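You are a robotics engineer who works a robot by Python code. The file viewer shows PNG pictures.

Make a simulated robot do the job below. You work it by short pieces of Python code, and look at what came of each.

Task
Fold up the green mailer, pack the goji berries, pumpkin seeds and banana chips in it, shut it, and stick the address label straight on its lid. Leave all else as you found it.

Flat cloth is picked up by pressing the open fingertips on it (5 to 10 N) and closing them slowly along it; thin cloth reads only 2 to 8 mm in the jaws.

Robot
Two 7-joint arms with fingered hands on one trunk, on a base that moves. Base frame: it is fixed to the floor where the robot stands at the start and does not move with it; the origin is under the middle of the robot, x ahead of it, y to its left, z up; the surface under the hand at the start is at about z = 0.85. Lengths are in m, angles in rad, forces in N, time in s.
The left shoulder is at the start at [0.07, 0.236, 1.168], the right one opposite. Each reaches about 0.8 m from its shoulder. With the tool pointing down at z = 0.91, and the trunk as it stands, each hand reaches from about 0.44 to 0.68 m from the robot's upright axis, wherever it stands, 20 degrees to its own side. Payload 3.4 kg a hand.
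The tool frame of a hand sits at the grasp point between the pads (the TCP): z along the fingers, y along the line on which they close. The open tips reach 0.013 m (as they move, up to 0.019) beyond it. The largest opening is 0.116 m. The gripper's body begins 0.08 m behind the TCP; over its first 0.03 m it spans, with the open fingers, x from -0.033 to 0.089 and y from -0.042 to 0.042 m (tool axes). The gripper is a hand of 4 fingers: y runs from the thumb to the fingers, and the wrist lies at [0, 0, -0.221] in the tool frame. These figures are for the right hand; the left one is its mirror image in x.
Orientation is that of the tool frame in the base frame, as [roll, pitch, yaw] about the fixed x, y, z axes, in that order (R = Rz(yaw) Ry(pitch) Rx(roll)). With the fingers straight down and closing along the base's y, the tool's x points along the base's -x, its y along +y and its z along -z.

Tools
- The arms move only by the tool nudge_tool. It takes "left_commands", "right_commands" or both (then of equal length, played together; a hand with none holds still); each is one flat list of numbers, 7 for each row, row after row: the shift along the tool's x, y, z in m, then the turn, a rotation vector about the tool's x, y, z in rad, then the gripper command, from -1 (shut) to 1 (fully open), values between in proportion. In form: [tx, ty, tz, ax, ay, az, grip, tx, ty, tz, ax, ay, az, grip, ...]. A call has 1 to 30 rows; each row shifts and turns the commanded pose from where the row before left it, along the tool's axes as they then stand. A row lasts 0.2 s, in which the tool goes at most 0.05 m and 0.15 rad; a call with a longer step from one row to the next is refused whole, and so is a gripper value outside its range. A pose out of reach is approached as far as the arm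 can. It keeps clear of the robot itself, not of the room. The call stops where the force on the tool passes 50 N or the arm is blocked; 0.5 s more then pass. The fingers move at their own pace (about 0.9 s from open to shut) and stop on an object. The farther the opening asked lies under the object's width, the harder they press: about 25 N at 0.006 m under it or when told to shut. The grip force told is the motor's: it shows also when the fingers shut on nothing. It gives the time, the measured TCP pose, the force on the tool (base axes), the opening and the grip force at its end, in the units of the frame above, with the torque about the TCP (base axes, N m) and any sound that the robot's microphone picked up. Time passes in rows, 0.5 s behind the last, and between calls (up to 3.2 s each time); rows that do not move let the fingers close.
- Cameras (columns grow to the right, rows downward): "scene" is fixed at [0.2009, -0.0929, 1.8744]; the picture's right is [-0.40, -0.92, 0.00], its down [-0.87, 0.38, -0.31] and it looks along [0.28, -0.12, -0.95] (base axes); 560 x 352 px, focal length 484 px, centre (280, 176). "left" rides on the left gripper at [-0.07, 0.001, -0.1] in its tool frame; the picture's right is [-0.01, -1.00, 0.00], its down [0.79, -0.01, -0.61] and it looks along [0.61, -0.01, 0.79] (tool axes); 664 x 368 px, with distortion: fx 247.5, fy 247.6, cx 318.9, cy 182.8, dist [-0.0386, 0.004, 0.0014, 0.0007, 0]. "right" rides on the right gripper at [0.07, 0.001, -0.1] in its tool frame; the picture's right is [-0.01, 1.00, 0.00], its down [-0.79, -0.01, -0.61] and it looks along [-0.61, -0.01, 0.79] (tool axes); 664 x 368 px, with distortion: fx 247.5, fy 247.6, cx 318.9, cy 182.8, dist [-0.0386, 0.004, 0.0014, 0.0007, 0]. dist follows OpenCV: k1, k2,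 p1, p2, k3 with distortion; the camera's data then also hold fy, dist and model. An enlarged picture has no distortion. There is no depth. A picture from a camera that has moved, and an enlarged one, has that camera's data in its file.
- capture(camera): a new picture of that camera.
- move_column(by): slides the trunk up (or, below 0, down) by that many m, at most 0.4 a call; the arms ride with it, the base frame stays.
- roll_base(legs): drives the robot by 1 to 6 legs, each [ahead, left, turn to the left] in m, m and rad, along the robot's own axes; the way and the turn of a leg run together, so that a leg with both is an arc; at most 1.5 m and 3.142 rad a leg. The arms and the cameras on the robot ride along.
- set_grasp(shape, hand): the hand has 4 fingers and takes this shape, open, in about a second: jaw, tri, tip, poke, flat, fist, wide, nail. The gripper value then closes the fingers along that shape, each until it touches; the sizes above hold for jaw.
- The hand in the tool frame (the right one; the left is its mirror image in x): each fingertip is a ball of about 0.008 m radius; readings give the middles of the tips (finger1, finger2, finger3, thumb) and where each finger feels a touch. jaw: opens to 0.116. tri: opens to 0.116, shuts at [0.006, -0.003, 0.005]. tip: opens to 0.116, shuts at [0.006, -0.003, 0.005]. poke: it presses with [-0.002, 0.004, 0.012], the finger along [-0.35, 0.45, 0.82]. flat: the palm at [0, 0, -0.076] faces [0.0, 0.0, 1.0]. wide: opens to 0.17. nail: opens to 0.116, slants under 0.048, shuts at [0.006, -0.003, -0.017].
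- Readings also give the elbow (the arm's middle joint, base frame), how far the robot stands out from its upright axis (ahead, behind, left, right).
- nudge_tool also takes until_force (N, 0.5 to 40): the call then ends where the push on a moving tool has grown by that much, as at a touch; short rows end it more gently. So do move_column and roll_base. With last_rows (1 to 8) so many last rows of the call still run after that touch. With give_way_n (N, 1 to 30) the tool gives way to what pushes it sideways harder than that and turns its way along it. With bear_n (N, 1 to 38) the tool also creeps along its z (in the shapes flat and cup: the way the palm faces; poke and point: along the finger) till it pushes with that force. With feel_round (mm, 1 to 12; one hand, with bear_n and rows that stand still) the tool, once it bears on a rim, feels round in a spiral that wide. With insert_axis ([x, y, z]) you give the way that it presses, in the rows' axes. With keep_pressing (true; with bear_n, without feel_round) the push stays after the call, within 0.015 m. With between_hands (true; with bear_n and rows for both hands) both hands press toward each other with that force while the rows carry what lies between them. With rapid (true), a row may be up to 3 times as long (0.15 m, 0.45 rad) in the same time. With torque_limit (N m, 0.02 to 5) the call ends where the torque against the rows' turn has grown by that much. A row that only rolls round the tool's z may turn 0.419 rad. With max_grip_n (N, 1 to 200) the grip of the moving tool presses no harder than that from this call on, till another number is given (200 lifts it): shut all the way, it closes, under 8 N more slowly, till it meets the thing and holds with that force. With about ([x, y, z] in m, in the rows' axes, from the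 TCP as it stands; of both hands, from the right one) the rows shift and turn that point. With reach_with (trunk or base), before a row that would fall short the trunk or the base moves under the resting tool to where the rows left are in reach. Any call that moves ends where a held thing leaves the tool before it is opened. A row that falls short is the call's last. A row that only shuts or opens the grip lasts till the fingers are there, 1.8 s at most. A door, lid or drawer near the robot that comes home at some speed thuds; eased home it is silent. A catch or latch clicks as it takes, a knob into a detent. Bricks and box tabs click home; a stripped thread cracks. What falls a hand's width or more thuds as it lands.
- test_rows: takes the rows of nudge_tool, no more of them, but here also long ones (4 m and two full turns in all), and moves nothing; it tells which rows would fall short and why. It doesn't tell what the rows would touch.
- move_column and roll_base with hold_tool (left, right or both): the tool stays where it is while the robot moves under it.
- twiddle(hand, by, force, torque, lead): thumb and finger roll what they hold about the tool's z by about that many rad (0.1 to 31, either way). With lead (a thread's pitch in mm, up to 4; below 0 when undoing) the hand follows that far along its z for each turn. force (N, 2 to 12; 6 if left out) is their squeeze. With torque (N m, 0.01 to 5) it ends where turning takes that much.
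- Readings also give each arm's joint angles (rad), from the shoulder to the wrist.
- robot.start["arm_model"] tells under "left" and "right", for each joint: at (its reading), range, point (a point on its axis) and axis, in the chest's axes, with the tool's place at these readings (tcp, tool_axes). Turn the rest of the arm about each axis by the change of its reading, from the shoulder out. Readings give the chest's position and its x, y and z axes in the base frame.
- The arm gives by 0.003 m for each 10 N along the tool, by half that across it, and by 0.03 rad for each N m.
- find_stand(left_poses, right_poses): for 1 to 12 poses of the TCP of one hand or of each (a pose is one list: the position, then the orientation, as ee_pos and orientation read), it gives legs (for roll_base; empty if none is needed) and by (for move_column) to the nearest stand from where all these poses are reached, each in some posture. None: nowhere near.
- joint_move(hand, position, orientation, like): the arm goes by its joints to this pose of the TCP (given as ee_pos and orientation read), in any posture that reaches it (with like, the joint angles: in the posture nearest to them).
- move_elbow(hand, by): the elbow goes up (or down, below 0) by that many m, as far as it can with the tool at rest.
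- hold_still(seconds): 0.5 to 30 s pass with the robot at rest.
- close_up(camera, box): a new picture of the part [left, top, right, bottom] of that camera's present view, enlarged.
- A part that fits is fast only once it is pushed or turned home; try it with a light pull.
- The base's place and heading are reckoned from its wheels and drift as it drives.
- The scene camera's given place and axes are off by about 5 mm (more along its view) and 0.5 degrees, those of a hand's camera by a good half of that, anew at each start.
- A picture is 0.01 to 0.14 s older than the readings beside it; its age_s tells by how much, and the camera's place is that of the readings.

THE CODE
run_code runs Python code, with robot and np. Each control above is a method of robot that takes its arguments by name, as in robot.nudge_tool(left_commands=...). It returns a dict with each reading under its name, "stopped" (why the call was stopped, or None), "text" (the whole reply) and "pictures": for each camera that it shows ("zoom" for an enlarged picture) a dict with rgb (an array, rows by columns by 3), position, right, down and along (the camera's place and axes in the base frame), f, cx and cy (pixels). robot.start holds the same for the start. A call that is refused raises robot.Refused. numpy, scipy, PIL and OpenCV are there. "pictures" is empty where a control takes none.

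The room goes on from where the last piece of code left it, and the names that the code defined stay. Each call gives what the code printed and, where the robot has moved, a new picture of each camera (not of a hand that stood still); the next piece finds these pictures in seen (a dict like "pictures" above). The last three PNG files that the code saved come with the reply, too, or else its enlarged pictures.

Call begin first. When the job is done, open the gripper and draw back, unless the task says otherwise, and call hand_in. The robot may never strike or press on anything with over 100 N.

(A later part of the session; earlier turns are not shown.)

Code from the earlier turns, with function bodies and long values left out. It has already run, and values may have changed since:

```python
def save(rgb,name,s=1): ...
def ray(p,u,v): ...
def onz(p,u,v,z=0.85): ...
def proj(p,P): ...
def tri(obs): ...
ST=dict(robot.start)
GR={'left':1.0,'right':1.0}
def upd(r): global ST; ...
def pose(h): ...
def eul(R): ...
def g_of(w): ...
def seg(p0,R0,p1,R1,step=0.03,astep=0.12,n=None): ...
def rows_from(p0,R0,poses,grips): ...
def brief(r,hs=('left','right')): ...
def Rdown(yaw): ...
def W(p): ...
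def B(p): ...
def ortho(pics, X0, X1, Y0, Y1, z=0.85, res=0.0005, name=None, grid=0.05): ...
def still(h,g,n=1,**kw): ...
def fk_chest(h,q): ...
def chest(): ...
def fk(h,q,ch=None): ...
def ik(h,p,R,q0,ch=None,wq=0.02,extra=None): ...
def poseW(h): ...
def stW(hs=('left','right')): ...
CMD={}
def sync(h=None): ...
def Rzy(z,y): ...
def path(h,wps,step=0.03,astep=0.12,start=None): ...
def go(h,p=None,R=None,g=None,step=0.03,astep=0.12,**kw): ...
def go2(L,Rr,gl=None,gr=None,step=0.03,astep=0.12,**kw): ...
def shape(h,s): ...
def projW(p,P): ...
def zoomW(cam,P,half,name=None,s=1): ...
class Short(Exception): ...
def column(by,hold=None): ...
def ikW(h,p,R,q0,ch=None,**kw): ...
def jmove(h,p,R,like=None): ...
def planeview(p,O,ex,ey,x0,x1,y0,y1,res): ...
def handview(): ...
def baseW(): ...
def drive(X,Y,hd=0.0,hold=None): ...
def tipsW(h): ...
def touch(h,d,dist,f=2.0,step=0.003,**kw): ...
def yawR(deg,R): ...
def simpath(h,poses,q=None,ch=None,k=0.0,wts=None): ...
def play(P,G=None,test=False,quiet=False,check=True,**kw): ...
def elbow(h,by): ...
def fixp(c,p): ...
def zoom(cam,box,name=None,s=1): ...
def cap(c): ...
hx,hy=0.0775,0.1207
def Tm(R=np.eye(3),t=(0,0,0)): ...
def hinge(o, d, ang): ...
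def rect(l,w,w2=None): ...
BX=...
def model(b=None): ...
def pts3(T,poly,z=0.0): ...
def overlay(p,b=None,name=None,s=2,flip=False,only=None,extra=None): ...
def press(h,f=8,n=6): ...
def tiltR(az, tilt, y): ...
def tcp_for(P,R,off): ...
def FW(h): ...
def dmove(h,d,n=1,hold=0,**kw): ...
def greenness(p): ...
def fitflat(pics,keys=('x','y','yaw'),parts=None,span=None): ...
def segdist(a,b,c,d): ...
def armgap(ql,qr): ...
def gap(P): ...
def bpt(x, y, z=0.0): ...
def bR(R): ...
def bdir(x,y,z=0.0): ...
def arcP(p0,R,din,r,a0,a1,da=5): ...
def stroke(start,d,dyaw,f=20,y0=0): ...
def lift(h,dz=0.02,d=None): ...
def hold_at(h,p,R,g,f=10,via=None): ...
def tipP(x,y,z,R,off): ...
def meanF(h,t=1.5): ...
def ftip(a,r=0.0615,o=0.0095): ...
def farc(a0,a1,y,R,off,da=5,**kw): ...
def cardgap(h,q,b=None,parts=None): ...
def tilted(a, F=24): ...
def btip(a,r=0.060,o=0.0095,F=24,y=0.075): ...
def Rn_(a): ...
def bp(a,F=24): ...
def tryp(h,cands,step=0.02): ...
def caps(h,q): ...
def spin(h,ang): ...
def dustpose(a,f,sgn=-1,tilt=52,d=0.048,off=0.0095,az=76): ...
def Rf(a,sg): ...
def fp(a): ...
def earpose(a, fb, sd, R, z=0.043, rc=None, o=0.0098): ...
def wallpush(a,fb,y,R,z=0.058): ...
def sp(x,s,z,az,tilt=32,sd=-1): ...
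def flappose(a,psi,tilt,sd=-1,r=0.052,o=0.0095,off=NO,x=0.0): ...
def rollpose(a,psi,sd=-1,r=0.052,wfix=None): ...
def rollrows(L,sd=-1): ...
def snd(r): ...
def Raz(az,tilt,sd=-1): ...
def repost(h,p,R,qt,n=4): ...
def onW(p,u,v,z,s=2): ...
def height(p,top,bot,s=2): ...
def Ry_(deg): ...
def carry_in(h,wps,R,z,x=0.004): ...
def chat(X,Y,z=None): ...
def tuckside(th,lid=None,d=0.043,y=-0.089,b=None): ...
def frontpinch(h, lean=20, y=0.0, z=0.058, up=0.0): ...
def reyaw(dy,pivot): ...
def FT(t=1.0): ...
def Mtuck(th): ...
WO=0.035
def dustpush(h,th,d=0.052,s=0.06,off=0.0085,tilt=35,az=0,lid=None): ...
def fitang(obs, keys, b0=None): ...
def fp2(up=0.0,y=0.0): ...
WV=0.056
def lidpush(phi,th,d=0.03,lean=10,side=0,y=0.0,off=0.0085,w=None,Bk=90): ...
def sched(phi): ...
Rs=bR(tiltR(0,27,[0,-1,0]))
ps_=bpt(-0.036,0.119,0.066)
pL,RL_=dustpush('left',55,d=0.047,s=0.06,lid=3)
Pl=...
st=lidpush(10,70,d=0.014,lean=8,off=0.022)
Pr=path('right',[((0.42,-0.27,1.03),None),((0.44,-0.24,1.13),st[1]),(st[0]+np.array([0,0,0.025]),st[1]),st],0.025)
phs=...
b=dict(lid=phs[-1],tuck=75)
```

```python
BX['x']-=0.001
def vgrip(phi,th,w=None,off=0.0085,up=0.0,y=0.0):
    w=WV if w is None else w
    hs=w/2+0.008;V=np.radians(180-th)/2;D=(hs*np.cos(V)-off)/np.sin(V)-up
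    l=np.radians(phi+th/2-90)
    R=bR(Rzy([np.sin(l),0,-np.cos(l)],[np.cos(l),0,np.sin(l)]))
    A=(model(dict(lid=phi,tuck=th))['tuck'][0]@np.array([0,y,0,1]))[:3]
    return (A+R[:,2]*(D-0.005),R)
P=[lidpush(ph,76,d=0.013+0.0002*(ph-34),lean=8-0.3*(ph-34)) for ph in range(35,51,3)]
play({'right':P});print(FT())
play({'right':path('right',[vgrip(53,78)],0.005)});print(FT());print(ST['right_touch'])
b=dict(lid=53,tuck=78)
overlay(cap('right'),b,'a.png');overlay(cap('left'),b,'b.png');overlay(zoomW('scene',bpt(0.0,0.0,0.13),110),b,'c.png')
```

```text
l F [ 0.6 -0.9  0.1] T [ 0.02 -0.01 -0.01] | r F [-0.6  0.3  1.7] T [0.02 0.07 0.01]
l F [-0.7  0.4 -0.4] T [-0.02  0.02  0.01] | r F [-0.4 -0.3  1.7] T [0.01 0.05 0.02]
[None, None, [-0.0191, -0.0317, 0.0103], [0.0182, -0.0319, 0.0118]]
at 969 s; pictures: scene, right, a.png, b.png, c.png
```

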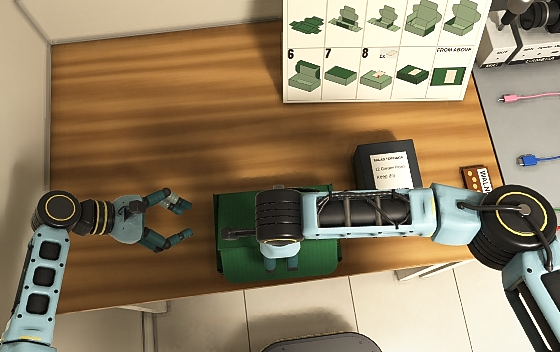

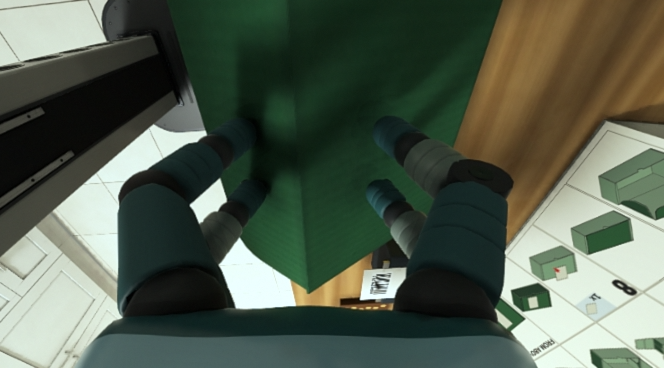

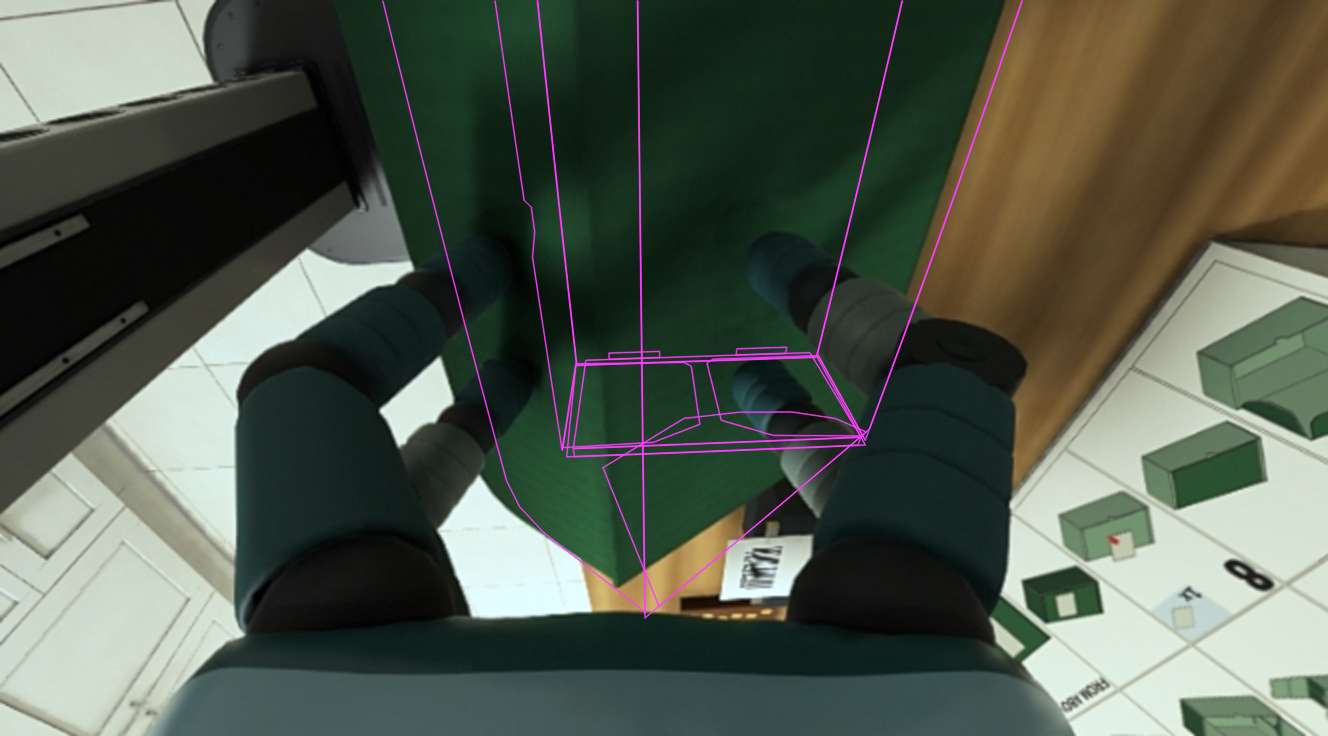

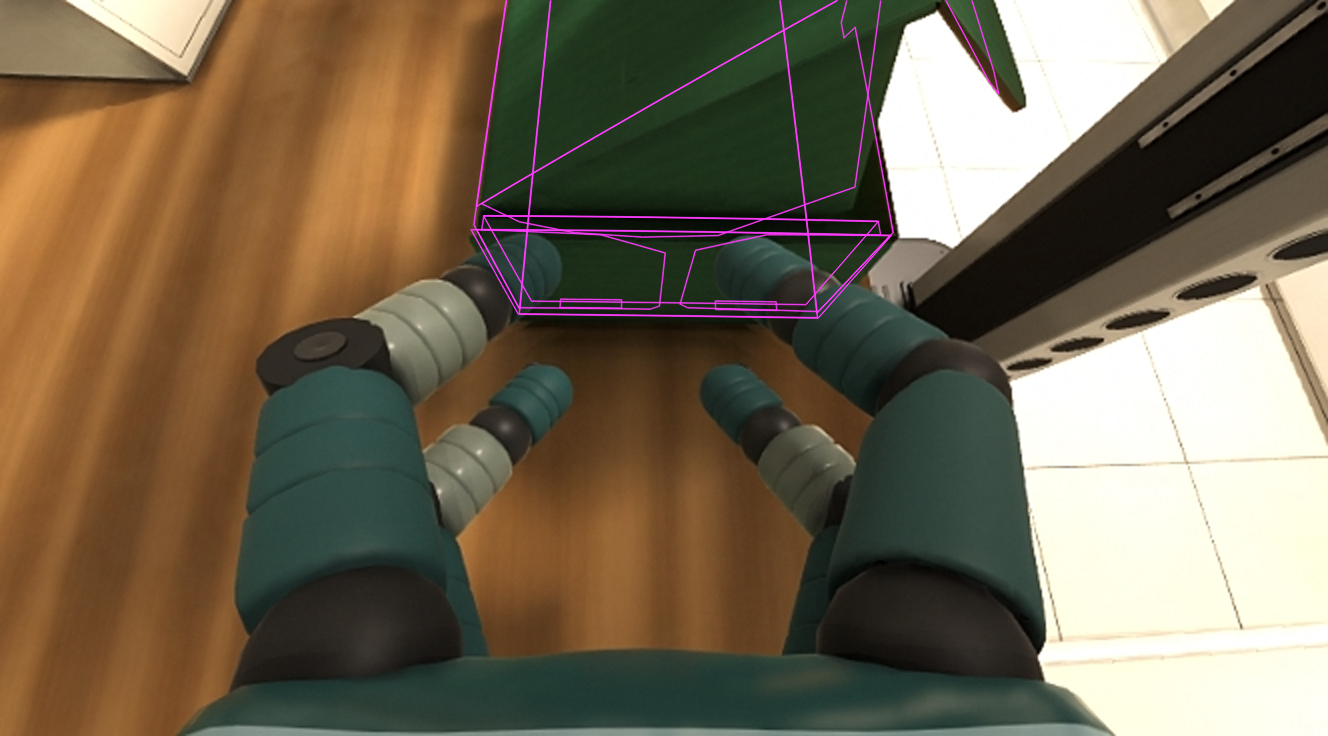

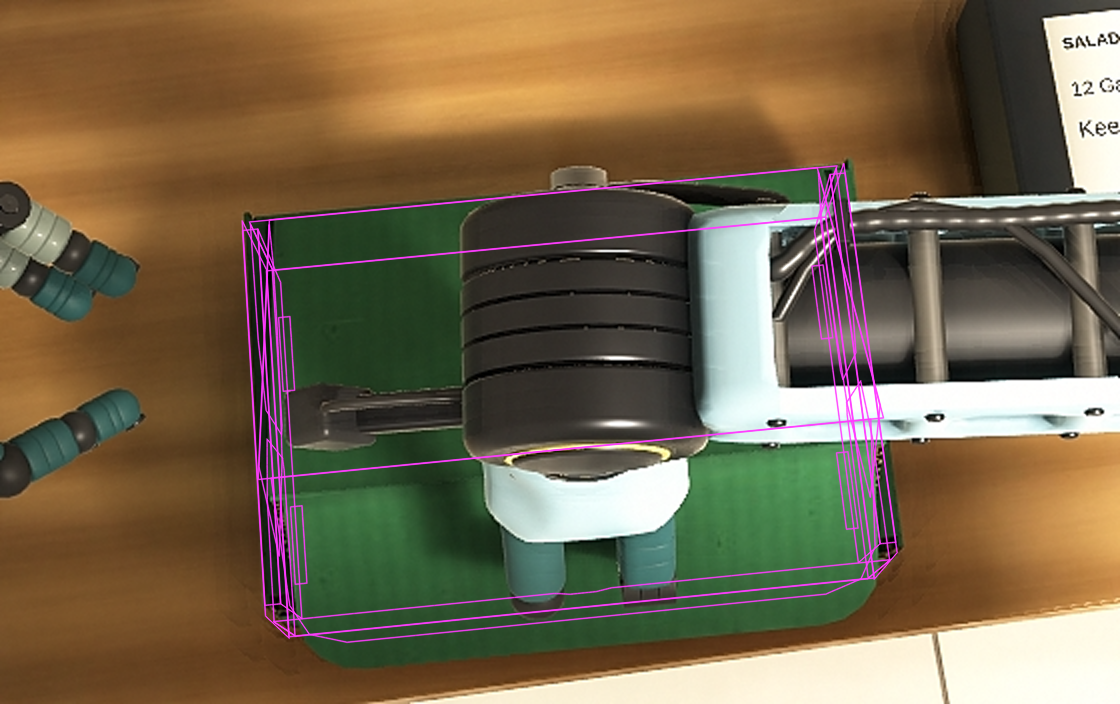

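```python
pr_=cap('right');pl_=cap('left')
f1=fitang([(pl_,'tuck',(0.0695,0.092,0.0),1024,106,2),(pl_,'dL',(0.068,-0.119,0),852,209,2),(pr_,'lid',(0.1497,-0.11,0),627,585,2)],['lid','tuck'],dict(lid=57,tuck=73))
def rearpose(phi,s,lean,w,off=0.0085,y=0.0):
    P=(model(dict(lid=phi))['lid'][0]@np.array([s,y,-off,1]))[:3];l=np.radians(lean)
    R=bR(Rzy([np.sin(l),0,-np.cos(l)],[np.cos(l),0,np.sin(l)]))
    return (tcp_for(P,R,[0,w/2+0.008,0.005]),R)
def vfix(phi,th,s=0.105,d=0.05,off=0.0085):
    M=model(dict(lid=phi,tuck=th));a=(M['lid'][0]@np.array([s,0,-off,1]))[:3];f=(M['tuck'][0]@np.array([d,0,-off,1]))[:3]
    v=a-f;L=np.linalg.norm(v);lean=np.degrees(np.arcsin(v[2]/L));w=L-0.016
    return rearpose(phi,s,lean,w),w,lean
for th in (72,85,95,103,106): print(th,np.round(vfix(57,th)[1:],4))
play({'right':path('right',[rearpose(57,0.105,-8,WV)],0.004,0.05)});print(FT());print(ST['right_touch'])
b=dict(lid=57,tuck=70)
overlay(cap('right'),b,'a.png');overlay(cap('left'),b,'b.png')
```

```text
{'lid': 58.6316, 'tuck': 66.4884} [ -4.  -8. -10.   1.  -6.   1.]
72 [0.0707 5.0601]
85 [ 0.0654 12.0216]
95 [ 0.0606 17.4236]
103 [ 0.0564 21.7854]
106 [ 0.0547 23.4325]
l F [0.3 0.6 0.5] T [ 0.    0.   -0.03] | r F [1.1 0.3 1.3] T [ 0.01 -0.04  0.02]
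[None, [-0.0189, 0.0331, 0.0113], None, None]
at 972 s; pictures: scene, right, a.png, b.png
```

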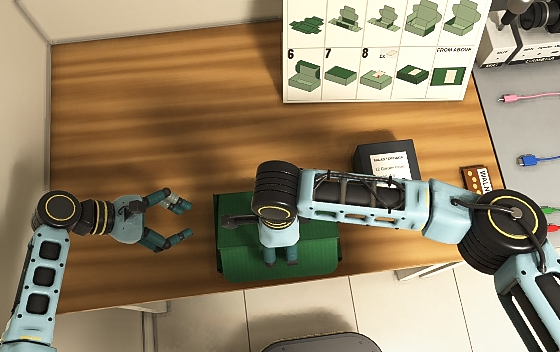

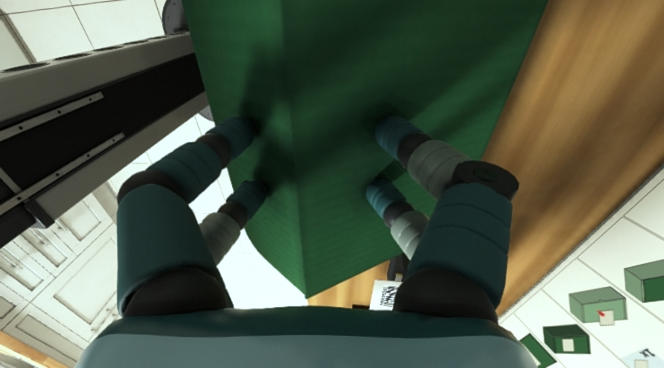

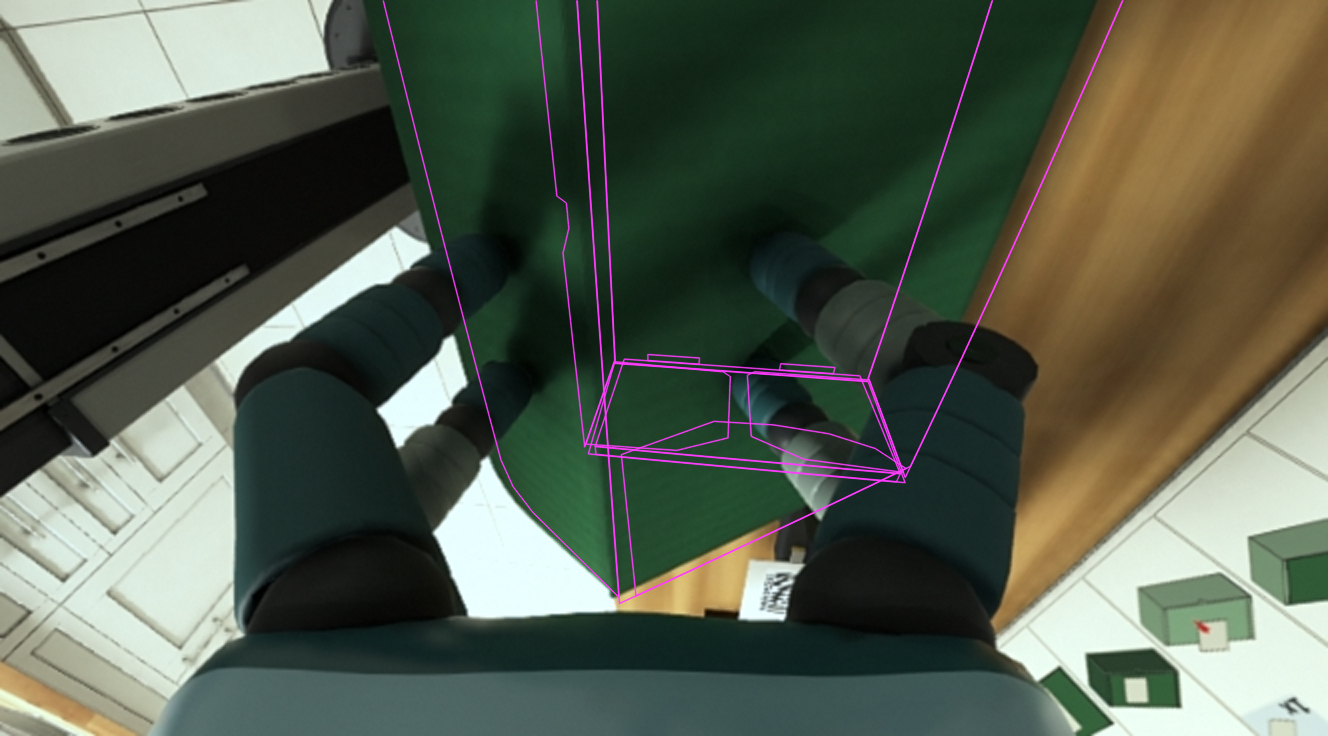

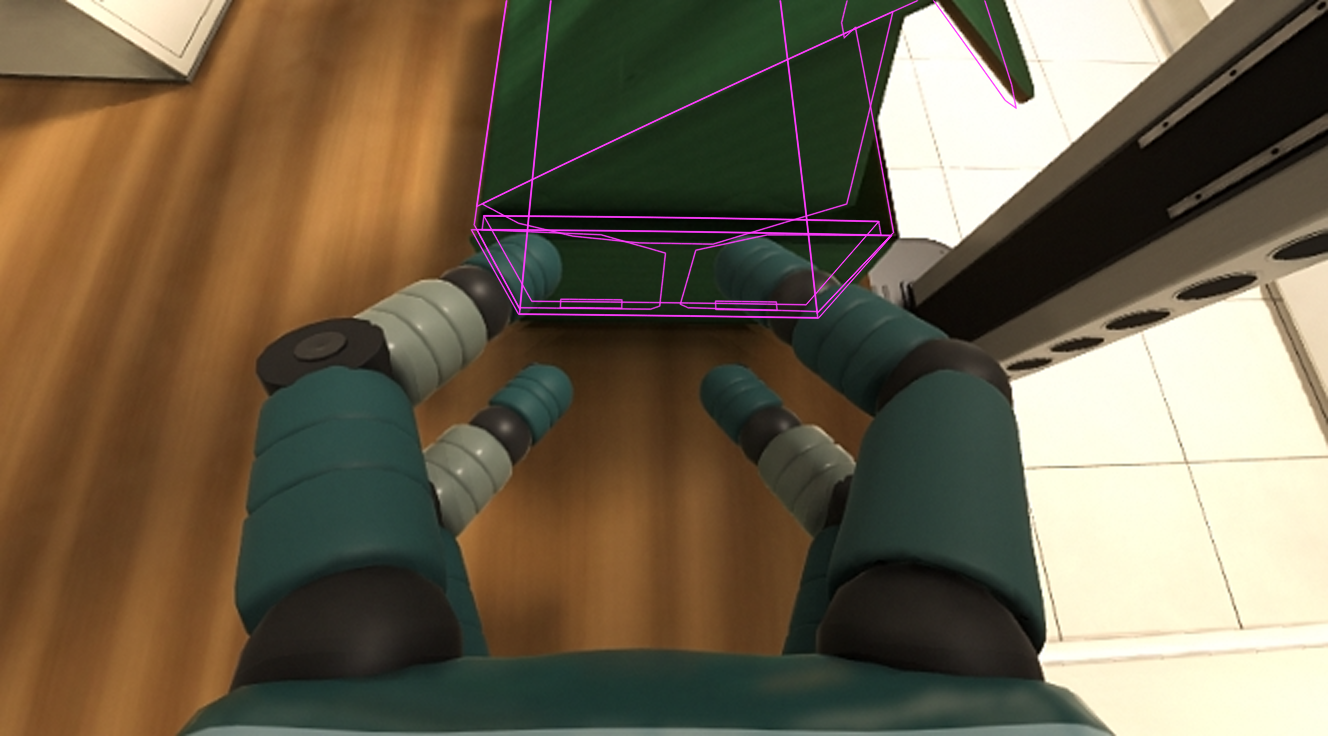

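```python
p,R=CMD['left'];tgt=bpt(-0.065,0.175,0.125)
Pl=path('left',[(tgt,R)],0.02)
if play({'left':Pl},test=True): play({'left':Pl})
ws=(0.062,0.068,0.074);ls=(-6,-3,0)
play({'right':[rearpose(57,0.105,l,w) for l,w in zip(ls,ws)]},{'right':[g_of(w) for w in ws]})
def vplay(L,**kw):
    V=[vfix(a,b_) for a,b_ in L];return play({'right':[v[0] for v in V]},{'right':[g_of(v[1]) for v in V]},**kw)
vplay([(57,72),(57,80),(57,88)]);print(FT(),ST['right_opening']);print(ST['right_touch'])
b=dict(lid=57,tuck=88)
overlay(cap('right'),b,'a.png');overlay(cap('left'),b,'b.png');overlay(zoomW('scene',bpt(0.0,0.0,0.13),110),b,'c.png')
```

```text
left elbow/wrist max Y 0.344
test: every row is in reach
l F [-0.9 -0.4 -0.4] T [-0.    0.01  0.01] | r F [-1.1 -0.4  2.7] T [0.02 0.08 0.01] 0.0564
[None, None, [-0.0187, -0.031, 0.0099], [0.0185, -0.0315, 0.0097]]
at 977 s; pictures: scene, right, left, a.png, b.png, c.png
```

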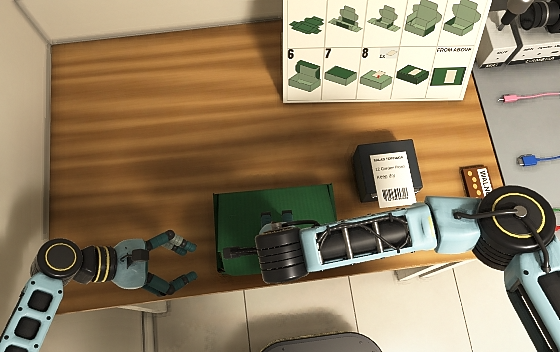

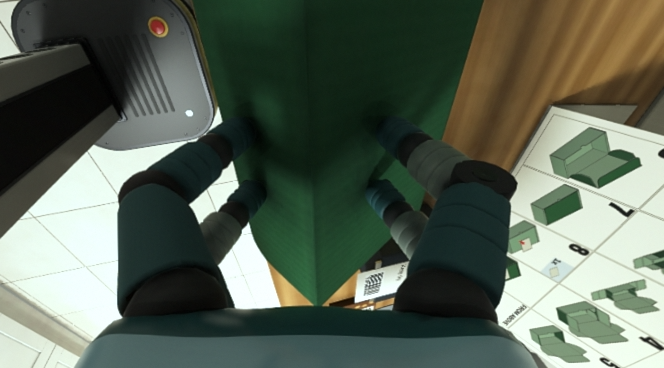

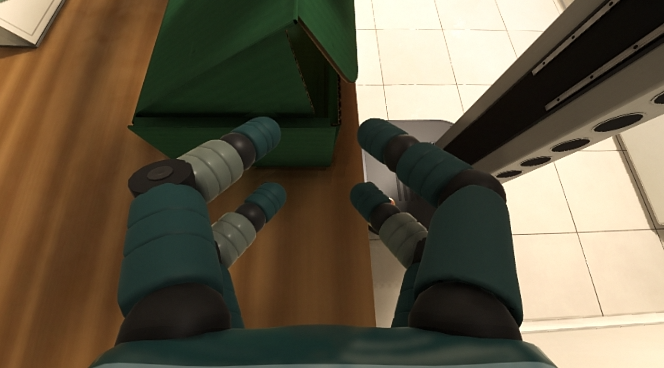

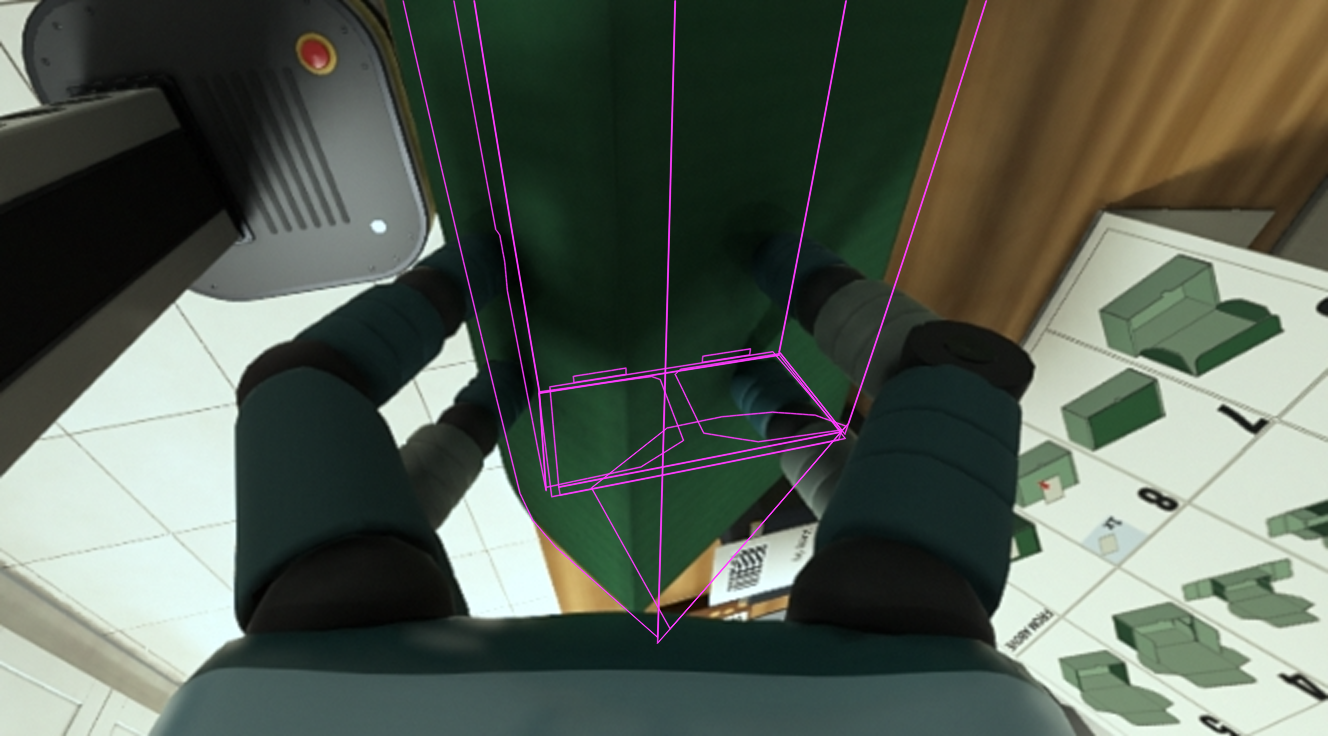

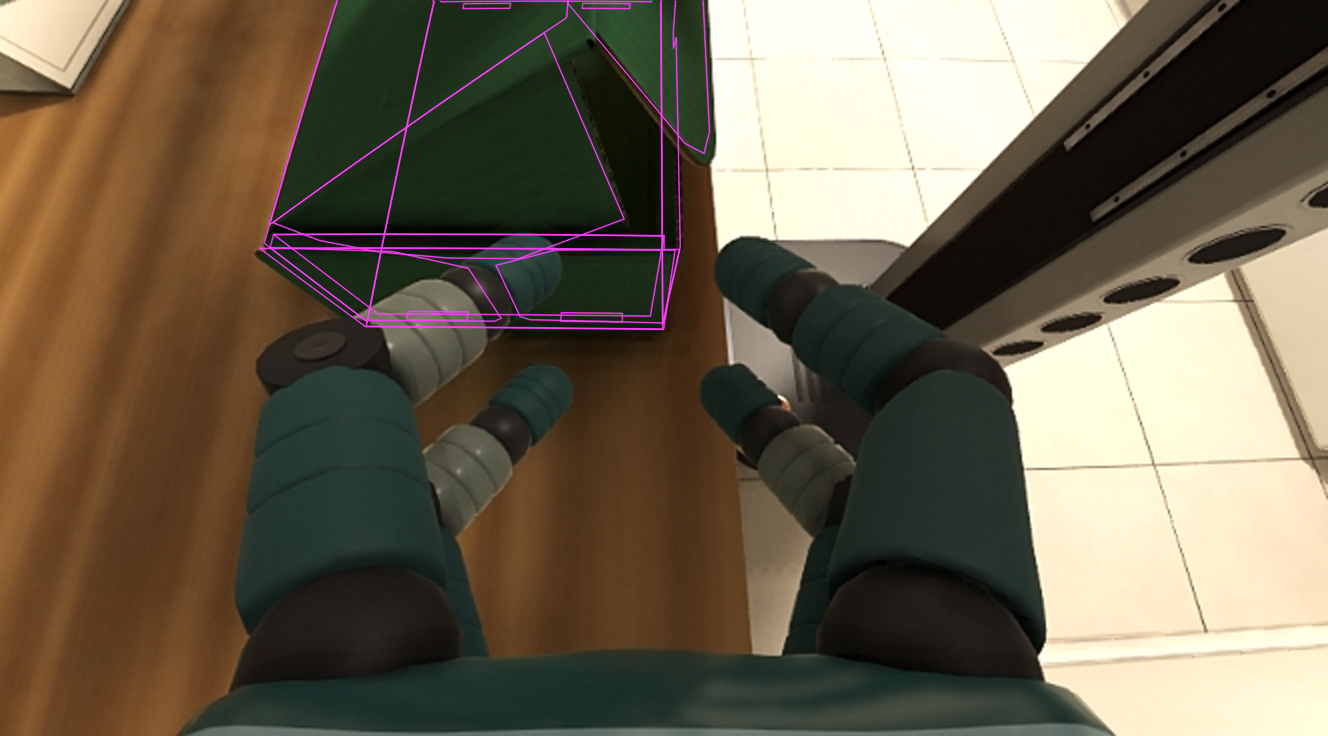

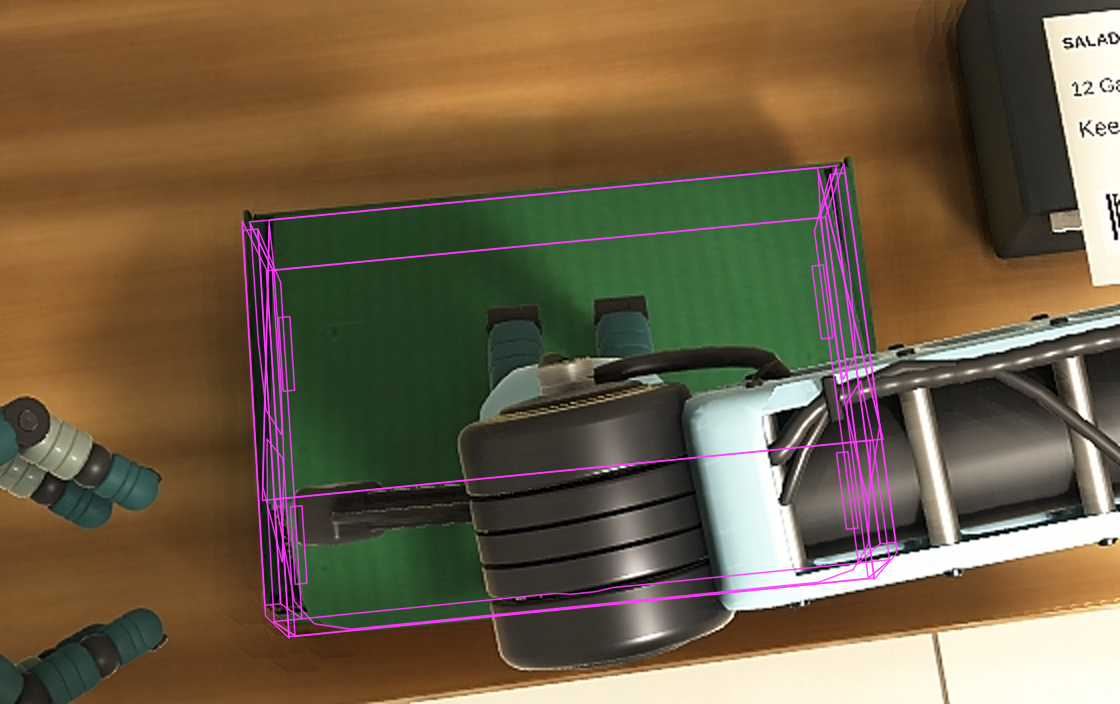

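```python
print(ST['right_fingertips'],ST['right_gripper_force'],GR['right'],(GR['right']+1)/2*0.116)
pl_=cap('left')
f1=fitang([(pl_,'tuck',(0.0695,0.092,0.0),707,163,2),(pl_,'lid',(0.1497,0.11,0),591,43,2),(pl_,'dL',(0.068,-0.119,0),627,222,2)],['lid','tuck'],dict(lid=60,tuck=85))
z=zoom('left',[260,0,400,140],None);overlay(z,f1,'a.png',s=2)
M=model(f1);print('tuck edge',(M['tuck'][0]@np.array([0.071,0,0,1]))[:3]-bpt(0,0,0),'wall top',(M['F'][0]@np.array([0.076,0,0,1]))[:3]-bpt(0,0,0))
T=np.linalg.inv(M['tuck'][0]);TL=np.linalg.inv(M['lid'][0])
for t in tipsW('right'): print(np.round((T@np.append(t,1))[:3],4),np.round((TL@np.append(t,1))[:3],4))
```

```text
[[0.0185, 0.0366, 0.0045], [-0.0189, 0.0371, 0.003], [-0.019, -0.0361, 0.0058], [0.019, -0.0363, 0.0052]] 0.7 0.10371409781250751 0.06401541767312544
{'lid': 60.0753, 'tuck': 88.5447} [-2. -4. -3.  2. -2.  8.]
tuck edge [-0.0892  0.0033  0.0928] wall top [-0.0801  0.0029  0.0775]
[-0.0127  0.019   0.0412] [ 0.1082  0.019  -0.0116]
[-0.014  -0.0184  0.0403] [ 0.109  -0.0184 -0.013 ]
[ 0.0397 -0.0181 -0.0096] [ 0.1603 -0.0181  0.0394]
[ 0.0392  0.0199 -0.01  ] [0.1607 0.0199 0.039 ]
at 977 s; pictures: a.png
```

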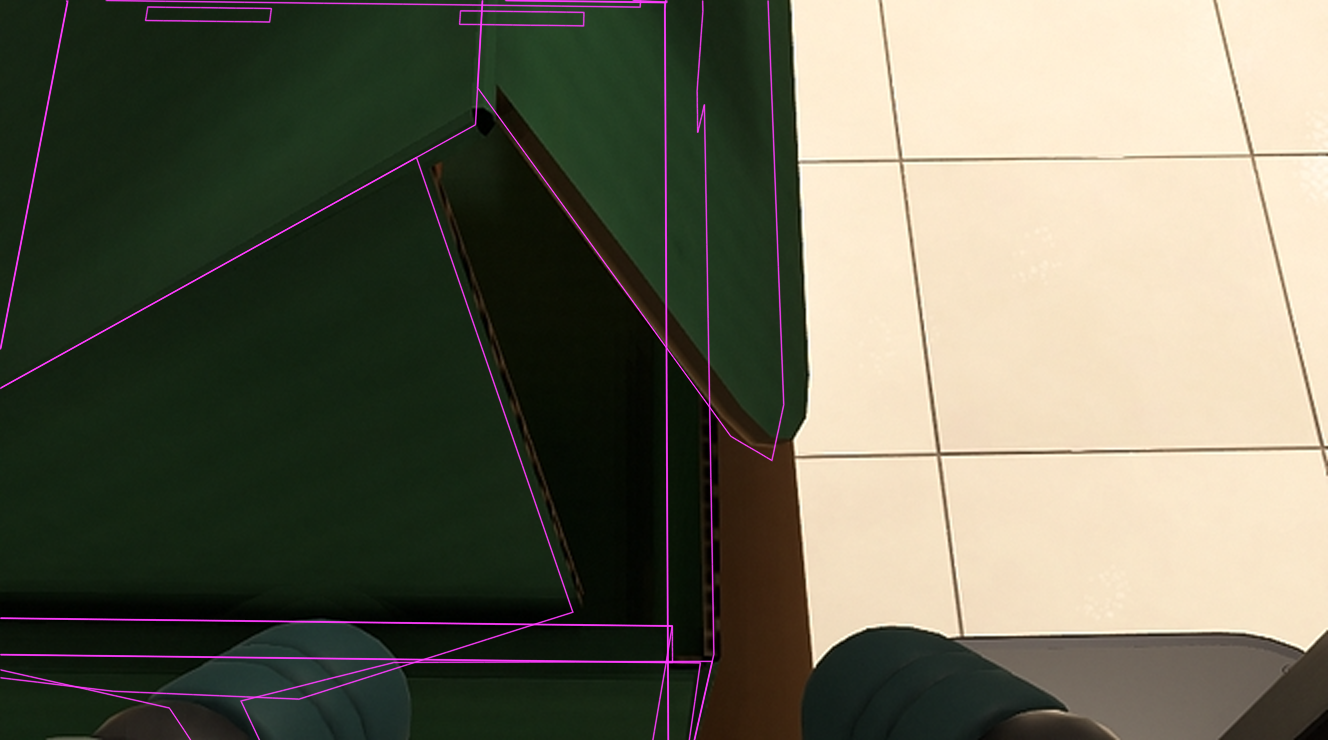

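```python
from scipy.optimize import brentq
def vd(phi,th,d=0.04,sp=0.0727,offt=0.0098,offl=0.0105):
    M=model(dict(lid=phi,tuck=th));f=(M['tuck'][0]@np.array([d,0,-offt,1]))[:3]
    A=lambda s:(M['lid'][0]@np.array([s,0,-offl,1]))[:3]
    s=brentq(lambda s:np.linalg.norm(A(s)-f)-sp,0.05,0.145);v=A(s)-f;l=np.arcsin(v[2]/sp)
    R=bR(Rzy([np.sin(l),0,-np.cos(l)],[np.cos(l),0,np.sin(l)]))
    return (tcp_for(f,R,[0,-sp/2,0.005]),R)
print(np.round(vd(60,88.5)[0],4),np.round(CMD['right'][0],4))
play({'right':[vd(a,b_) for a,b_ in ((60,90),(59.5,93),(59,96),(59,99),(59,102),(59,104))]},{'right':g_of(0.056)});print(FT(),ST['right_opening']);print(ST['right_touch'])
b=dict(lid=59,tuck=104)
z=zoom('left',[240,0,400,140],None);overlay(z,b,'a.png',s=2);overlay(cap('right'),b,'b.png');overlay(zoomW('scene',bpt(0.0,0.0,0.13),110),b,'c.png')
```

```text
[ 0.368  -0.0581  0.988 ] [ 0.3693 -0.0582  0.9884]
l F [0.7 0.4 0.2] T [-0.03 -0.02  0.  ] | r F [-2.1  0.4  1.6] T [0.02 0.06 0.02] 0.0565
[None, None, [-0.019, -0.0321, 0.0099], [0.0191, -0.0318, 0.0105]]
at 980 s; pictures: scene, right, a.png, b.png, c.png
```

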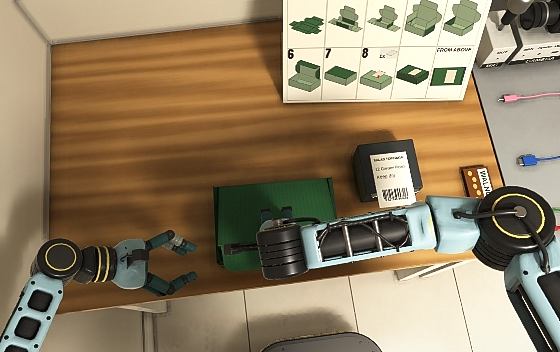

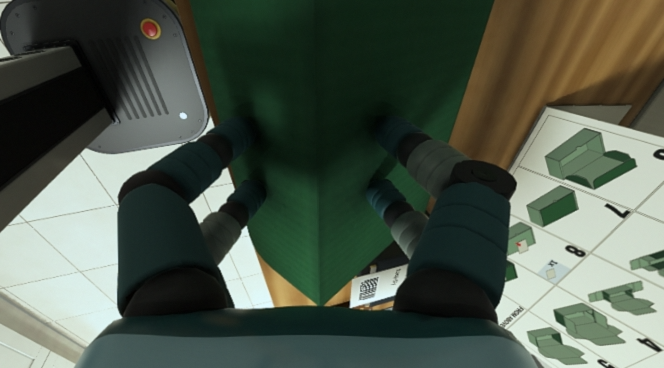

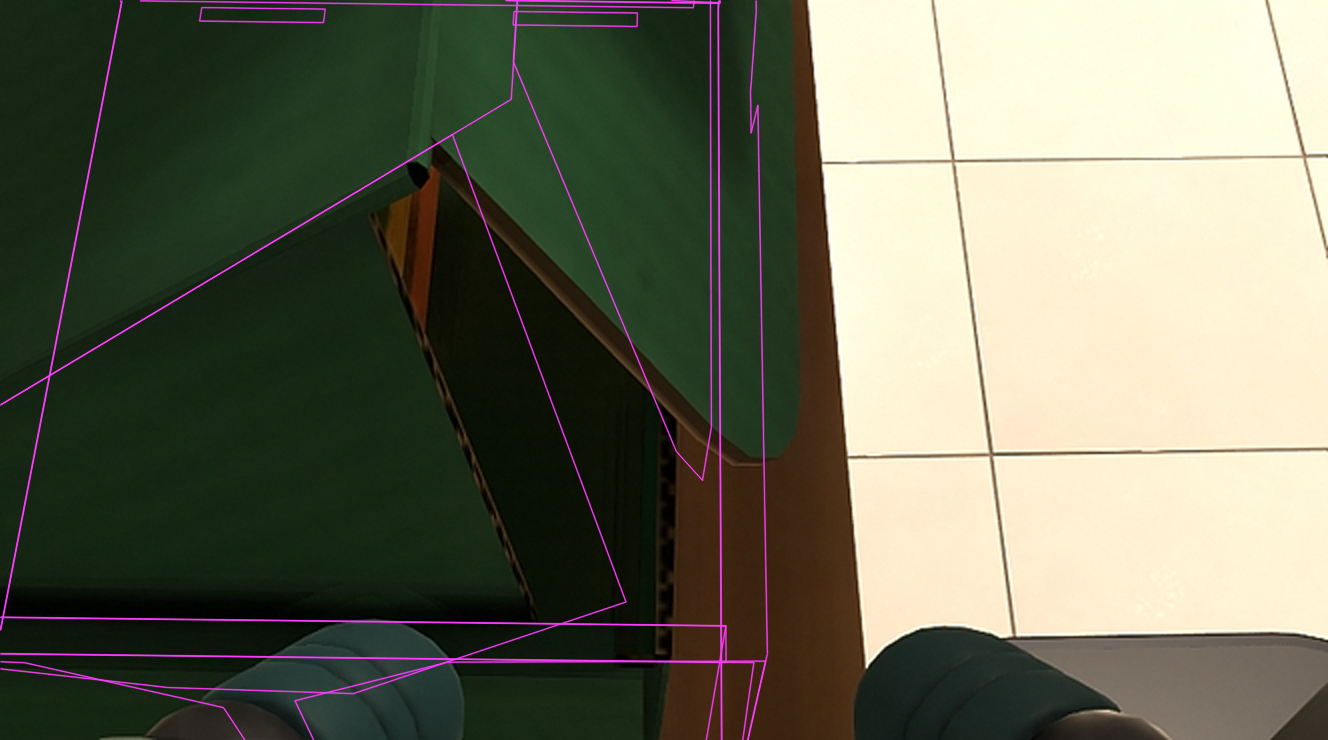

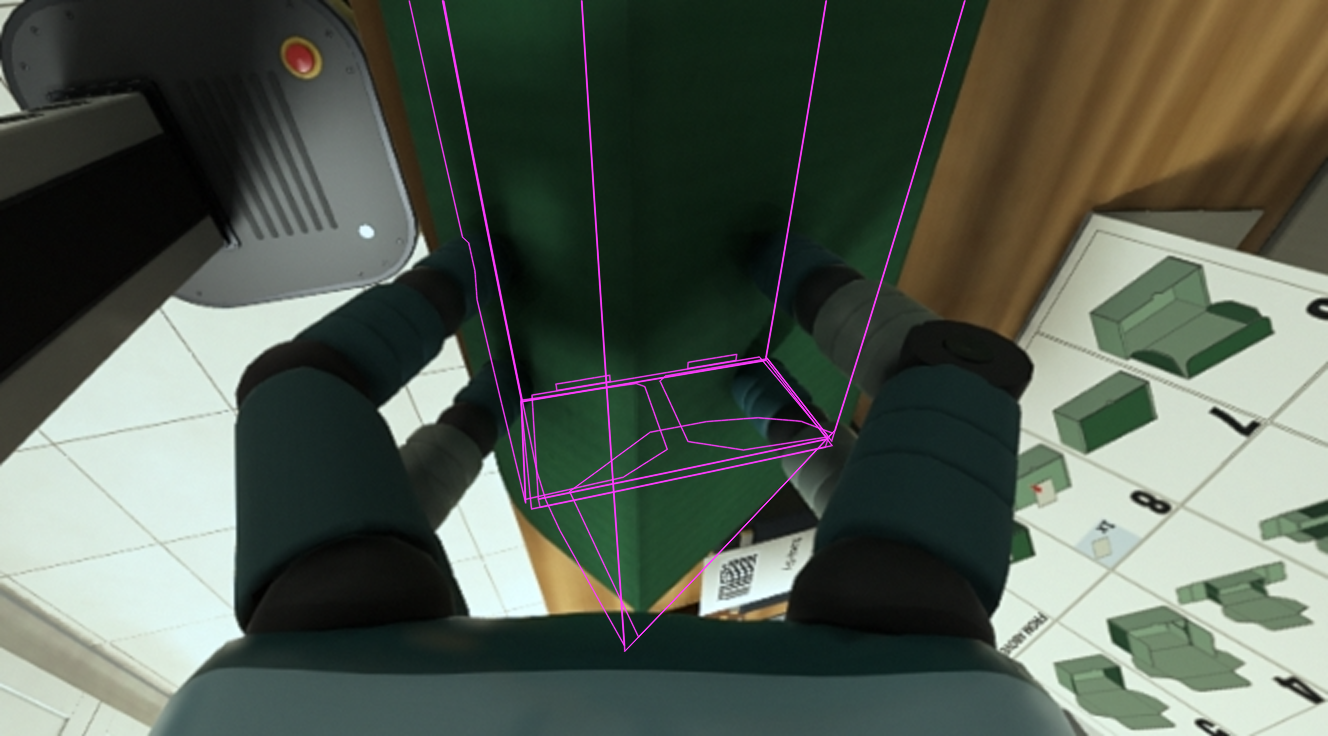

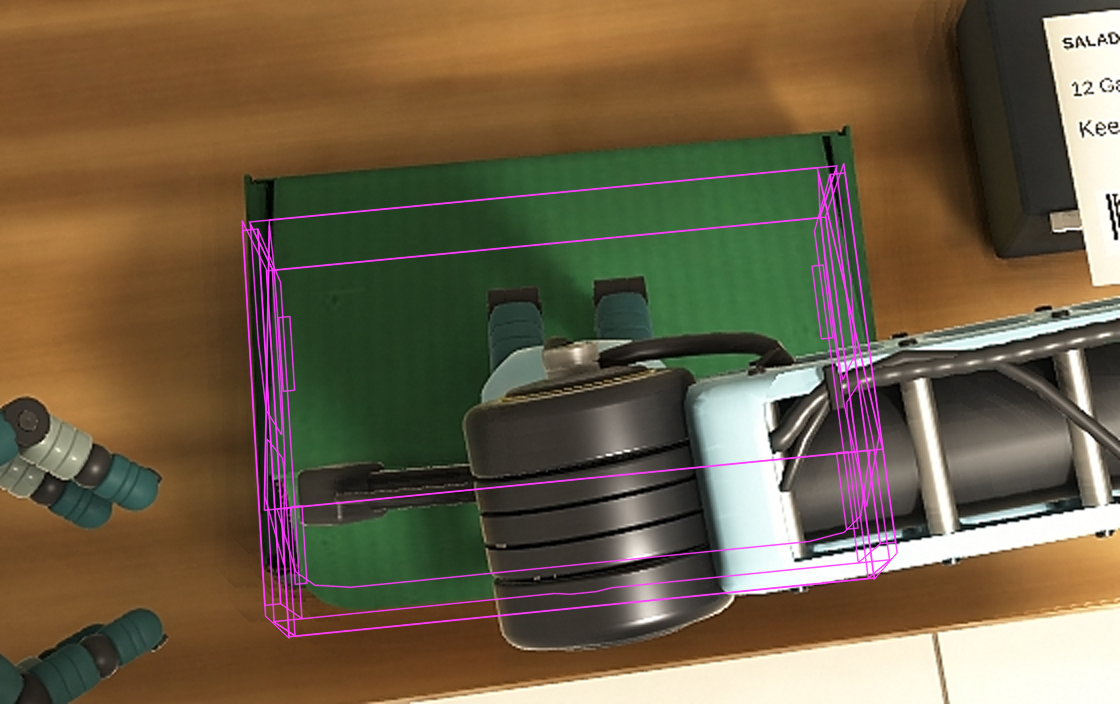

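```python
pl_=cap('left');z=zoom('left',[240,0,400,140],None)
f1=fitang([(z,'tuck',(0.0695,0.092,0.0),765,462,2),(z,'lid',(0.1497,0.11,0),418,176,2),(z,'F',(0.076,-0.118,0),668,656,2),(z,'dL',(0.068,-0.119,0),537,622,2)],['x','lid','tuck'],dict(x=BX['x']+0.012,lid=60,tuck=80))
BX.update(f1)
def blocker(gap_=0.0,z=0.058,lean=8,y=0.0):
    R=bR(tiltR(0,lean,[0,1,0]));P=bpt(hx+0.0015+0.008+gap_,y,z)
    return (tcp_for(P,R,[0.019,0,0.005]),R)
pb,Rb=blocker(0.02);print(pb,Rb.round(2))
Pl=path('left',[((0.43,0.135,0.99),tiltR(-90,25,[1,0,0])),((0.49,0.11,1.0),tiltR(-60,10,[1,1,0])),((0.535,0.03,0.99),Rb),(pb+np.array([0,0,0.06]),Rb),(pb,Rb)],0.025)
o=simpath('left',Pl,k=0.1)
for i in list(range(0,len(o),4))+[len(o)-1]: print(i,np.round(o[i][0],2),np.round(o[i][1][3],3),np.round(Pl[i][0],3),cardgap('left',o[i][0],None,['lid','tuck']))
print('gap',gap({'left':Pl}));ok=play({'left':Pl},test=True)
```

```text
{'x': 0.4289, 'lid': 62.3098, 'tuck': 85.3072} [ -4. -11.   1.   2.   5.  -1.  -2.  12.]
[ 0.554  -0.0644  0.9156] [[-0.99  0.04  0.14]
 [ 0.04  1.   -0.01]
 [-0.14  0.   -0.99]]
0 [ 0.31  1.25 -0.66  1.65  2.12 -1.19 -0.06] [0.093 0.344 1.219] [0.371 0.121 0.978] (np.float64(0.111), 'lid', 'body')
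4 [ 0.65  1.1  -0.78  1.66  1.6  -1.37  0.36] [0.141 0.325 1.211] [0.43  0.135 0.99 ] (np.float64(0.119), 'lid', 'body')
8 [ 0.76  0.99 -0.84  1.66  1.37 -1.42  0.95] [0.169 0.307 1.203] [0.464 0.121 0.996] (np.float64(0.114), 'lid', 'body')
12 [ 0.88  0.81 -0.9   1.58  1.17 -1.53  1.47] [0.207 0.273 1.194] [0.496 0.099 0.999] (np.float64(0.111), 'lid', 'body')
16 [ 0.92  0.62 -0.94  1.48  0.99 -1.58  1.97] [0.238 0.229 1.183] [0.522 0.053 0.993] (np.float64(0.104), 'lid', 'body')
20 [ 0.99  0.36 -1.    1.26  0.86 -1.59  2.23] [0.268 0.163 1.18 ] [ 0.544 -0.017  0.983] (np.float64(0.106), 'lid', 'body')
24 [ 0.99  0.17 -1.04  1.01  0.79 -1.46  2.22] [0.275 0.112 1.173] [ 0.554 -0.064  0.936] (np.float64(0.07), 'lid', 'body')
25 [ 0.97  0.15 -1.05  0.96  0.77 -1.41  2.21] [0.272 0.106 1.168] [ 0.554 -0.064  0.916] (np.float64(0.054), 'lid', 'body')
gap 0.013
left elbow/wrist max Y 0.344
test: every row is in reach
at 980 s; pictures: scene, 1008_zoom.png
```

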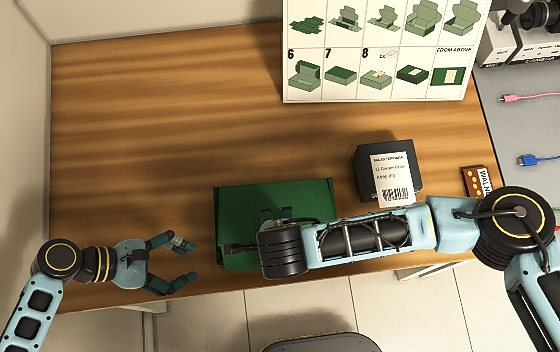

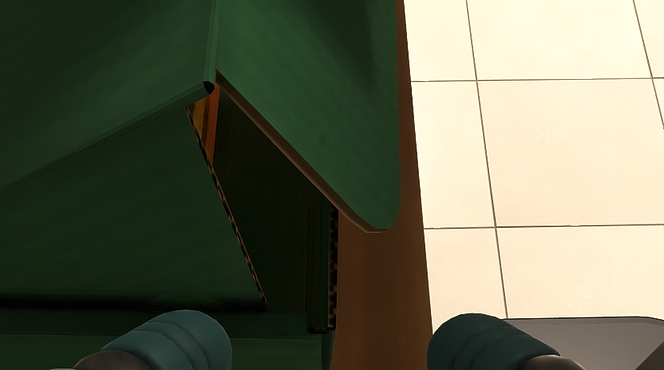

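```python
def gapdetail(ql,qr):
    nm=['forearm','wrist','body','cam','fingers']
    return min((round(segdist(a,b,c,d)-r1-r2,3),nm[i],nm[j]) for i,(a,b,r1) in enumerate(caps('left',ql)) for j,(c,d,r2) in enumerate(caps('right',qr)))
for y,lean in ((0.04,8),(0.04,3),(0.045,0)):
    pb,Rb=blocker(0.012,y=y,lean=lean)
    Pl=path('left',[((0.43,0.135,0.99),tiltR(-90,25,[1,0,0])),((0.49,0.11,1.0),tiltR(-60,10,[1,1,0])),((0.535,0.04,0.99),Rb),(pb+np.array([0,0,0.06]),Rb),(pb,Rb)],0.025)
    o=simpath('left',Pl,k=0.1);print(y,lean,np.round(o[-1][0],2),np.round(o[-1][1][3],3),gapdetail(o[-1][0],np.array(ST['right_joint angles'])),gap({'left':Pl}))
    play({'left':Pl},test=True)
```

```text
0.04 8 [ 0.92  0.29 -1.03  1.09  0.8  -1.43  2.19] [0.262 0.143 1.161] (np.float64(0.026), 'forearm', 'cam') 0.026
left elbow/wrist max Y 0.344
test: every row is in reach
0.04 3 [ 0.98  0.22 -1.03  0.94  0.86 -1.46  2.12] [0.272 0.124 1.172] (np.float64(0.031), 'forearm', 'cam') 0.031
left elbow/wrist max Y 0.344
test: every row is in reach
0.045 0 [ 1.01  0.18 -1.03  0.83  0.89 -1.48  2.06] [0.278 0.114 1.179] (np.float64(0.036), 'forearm', 'cam') 0.036
left elbow/wrist max Y 0.344
test: every row is in reach
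at 980 s; pictures: scene
```

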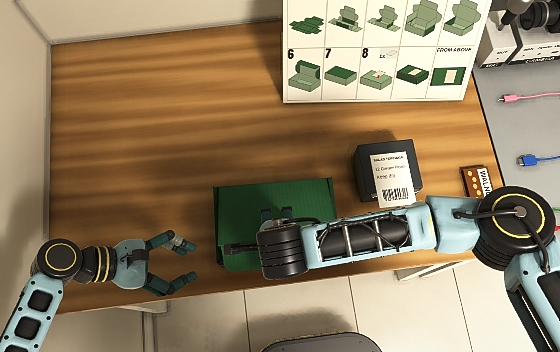

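```python
pb,Rb=blocker(0.012,y=0.04,lean=3)
Pl=path('left',[((0.43,0.135,0.99),tiltR(-90,25,[1,0,0])),((0.49,0.11,1.0),tiltR(-60,10,[1,1,0])),((0.535,0.04,0.99),Rb),(pb+np.array([0,0,0.06]),Rb),(pb,Rb)],0.025)
play({'left':Pl},{'left':[GR['left']]*12+[1.0]});stW()
go('left',*blocker(0.001,y=0.04,lean=3),step=0.003);print(FT(),ST['left_touch'])
overlay(cap('left'),None,'a.png',flip=False);overlay(zoomW('scene',bpt(0.0,0.0,0.13),110),None,'c.png')
```

```text
left p [ 0.5495 -0.0244  0.9136] y [0.04 1.   0.  ] z [ 0.05  0.   -1.  ] F [-0.1 -0.1  0.7] op 0.1146 elb [0.278 0.126 1.173] q [ 0.98  0.24 -1.06  0.96  0.88 -1.46  2.14]
  right p [ 0.3764 -0.0589  0.985 ] y [ 0.97 -0.04  0.25] z [ 0.25 -0.01 -0.97] F [-1.2  0.3  0.7] op 0.0559 elb [ 0.305 -0.361  1.243] q [ 1.33  0.01 -1.7   1.59  1.07 -1.47  1.68]
l F [0.4 0.3 0.3] T [ 0.01  0.03 -0.01] | r F [-1.  -0.1  1.3] T [-0.    0.04  0.01] [[-0.0188, 0.0068, 0.0036], [0.0173, 0.0065, 0.0043], [0.0194, -0.0033, 0.004], [-0.0188, -0.0024, 0.0033]]
at 988 s; pictures: scene, left, a.png, c.png
```

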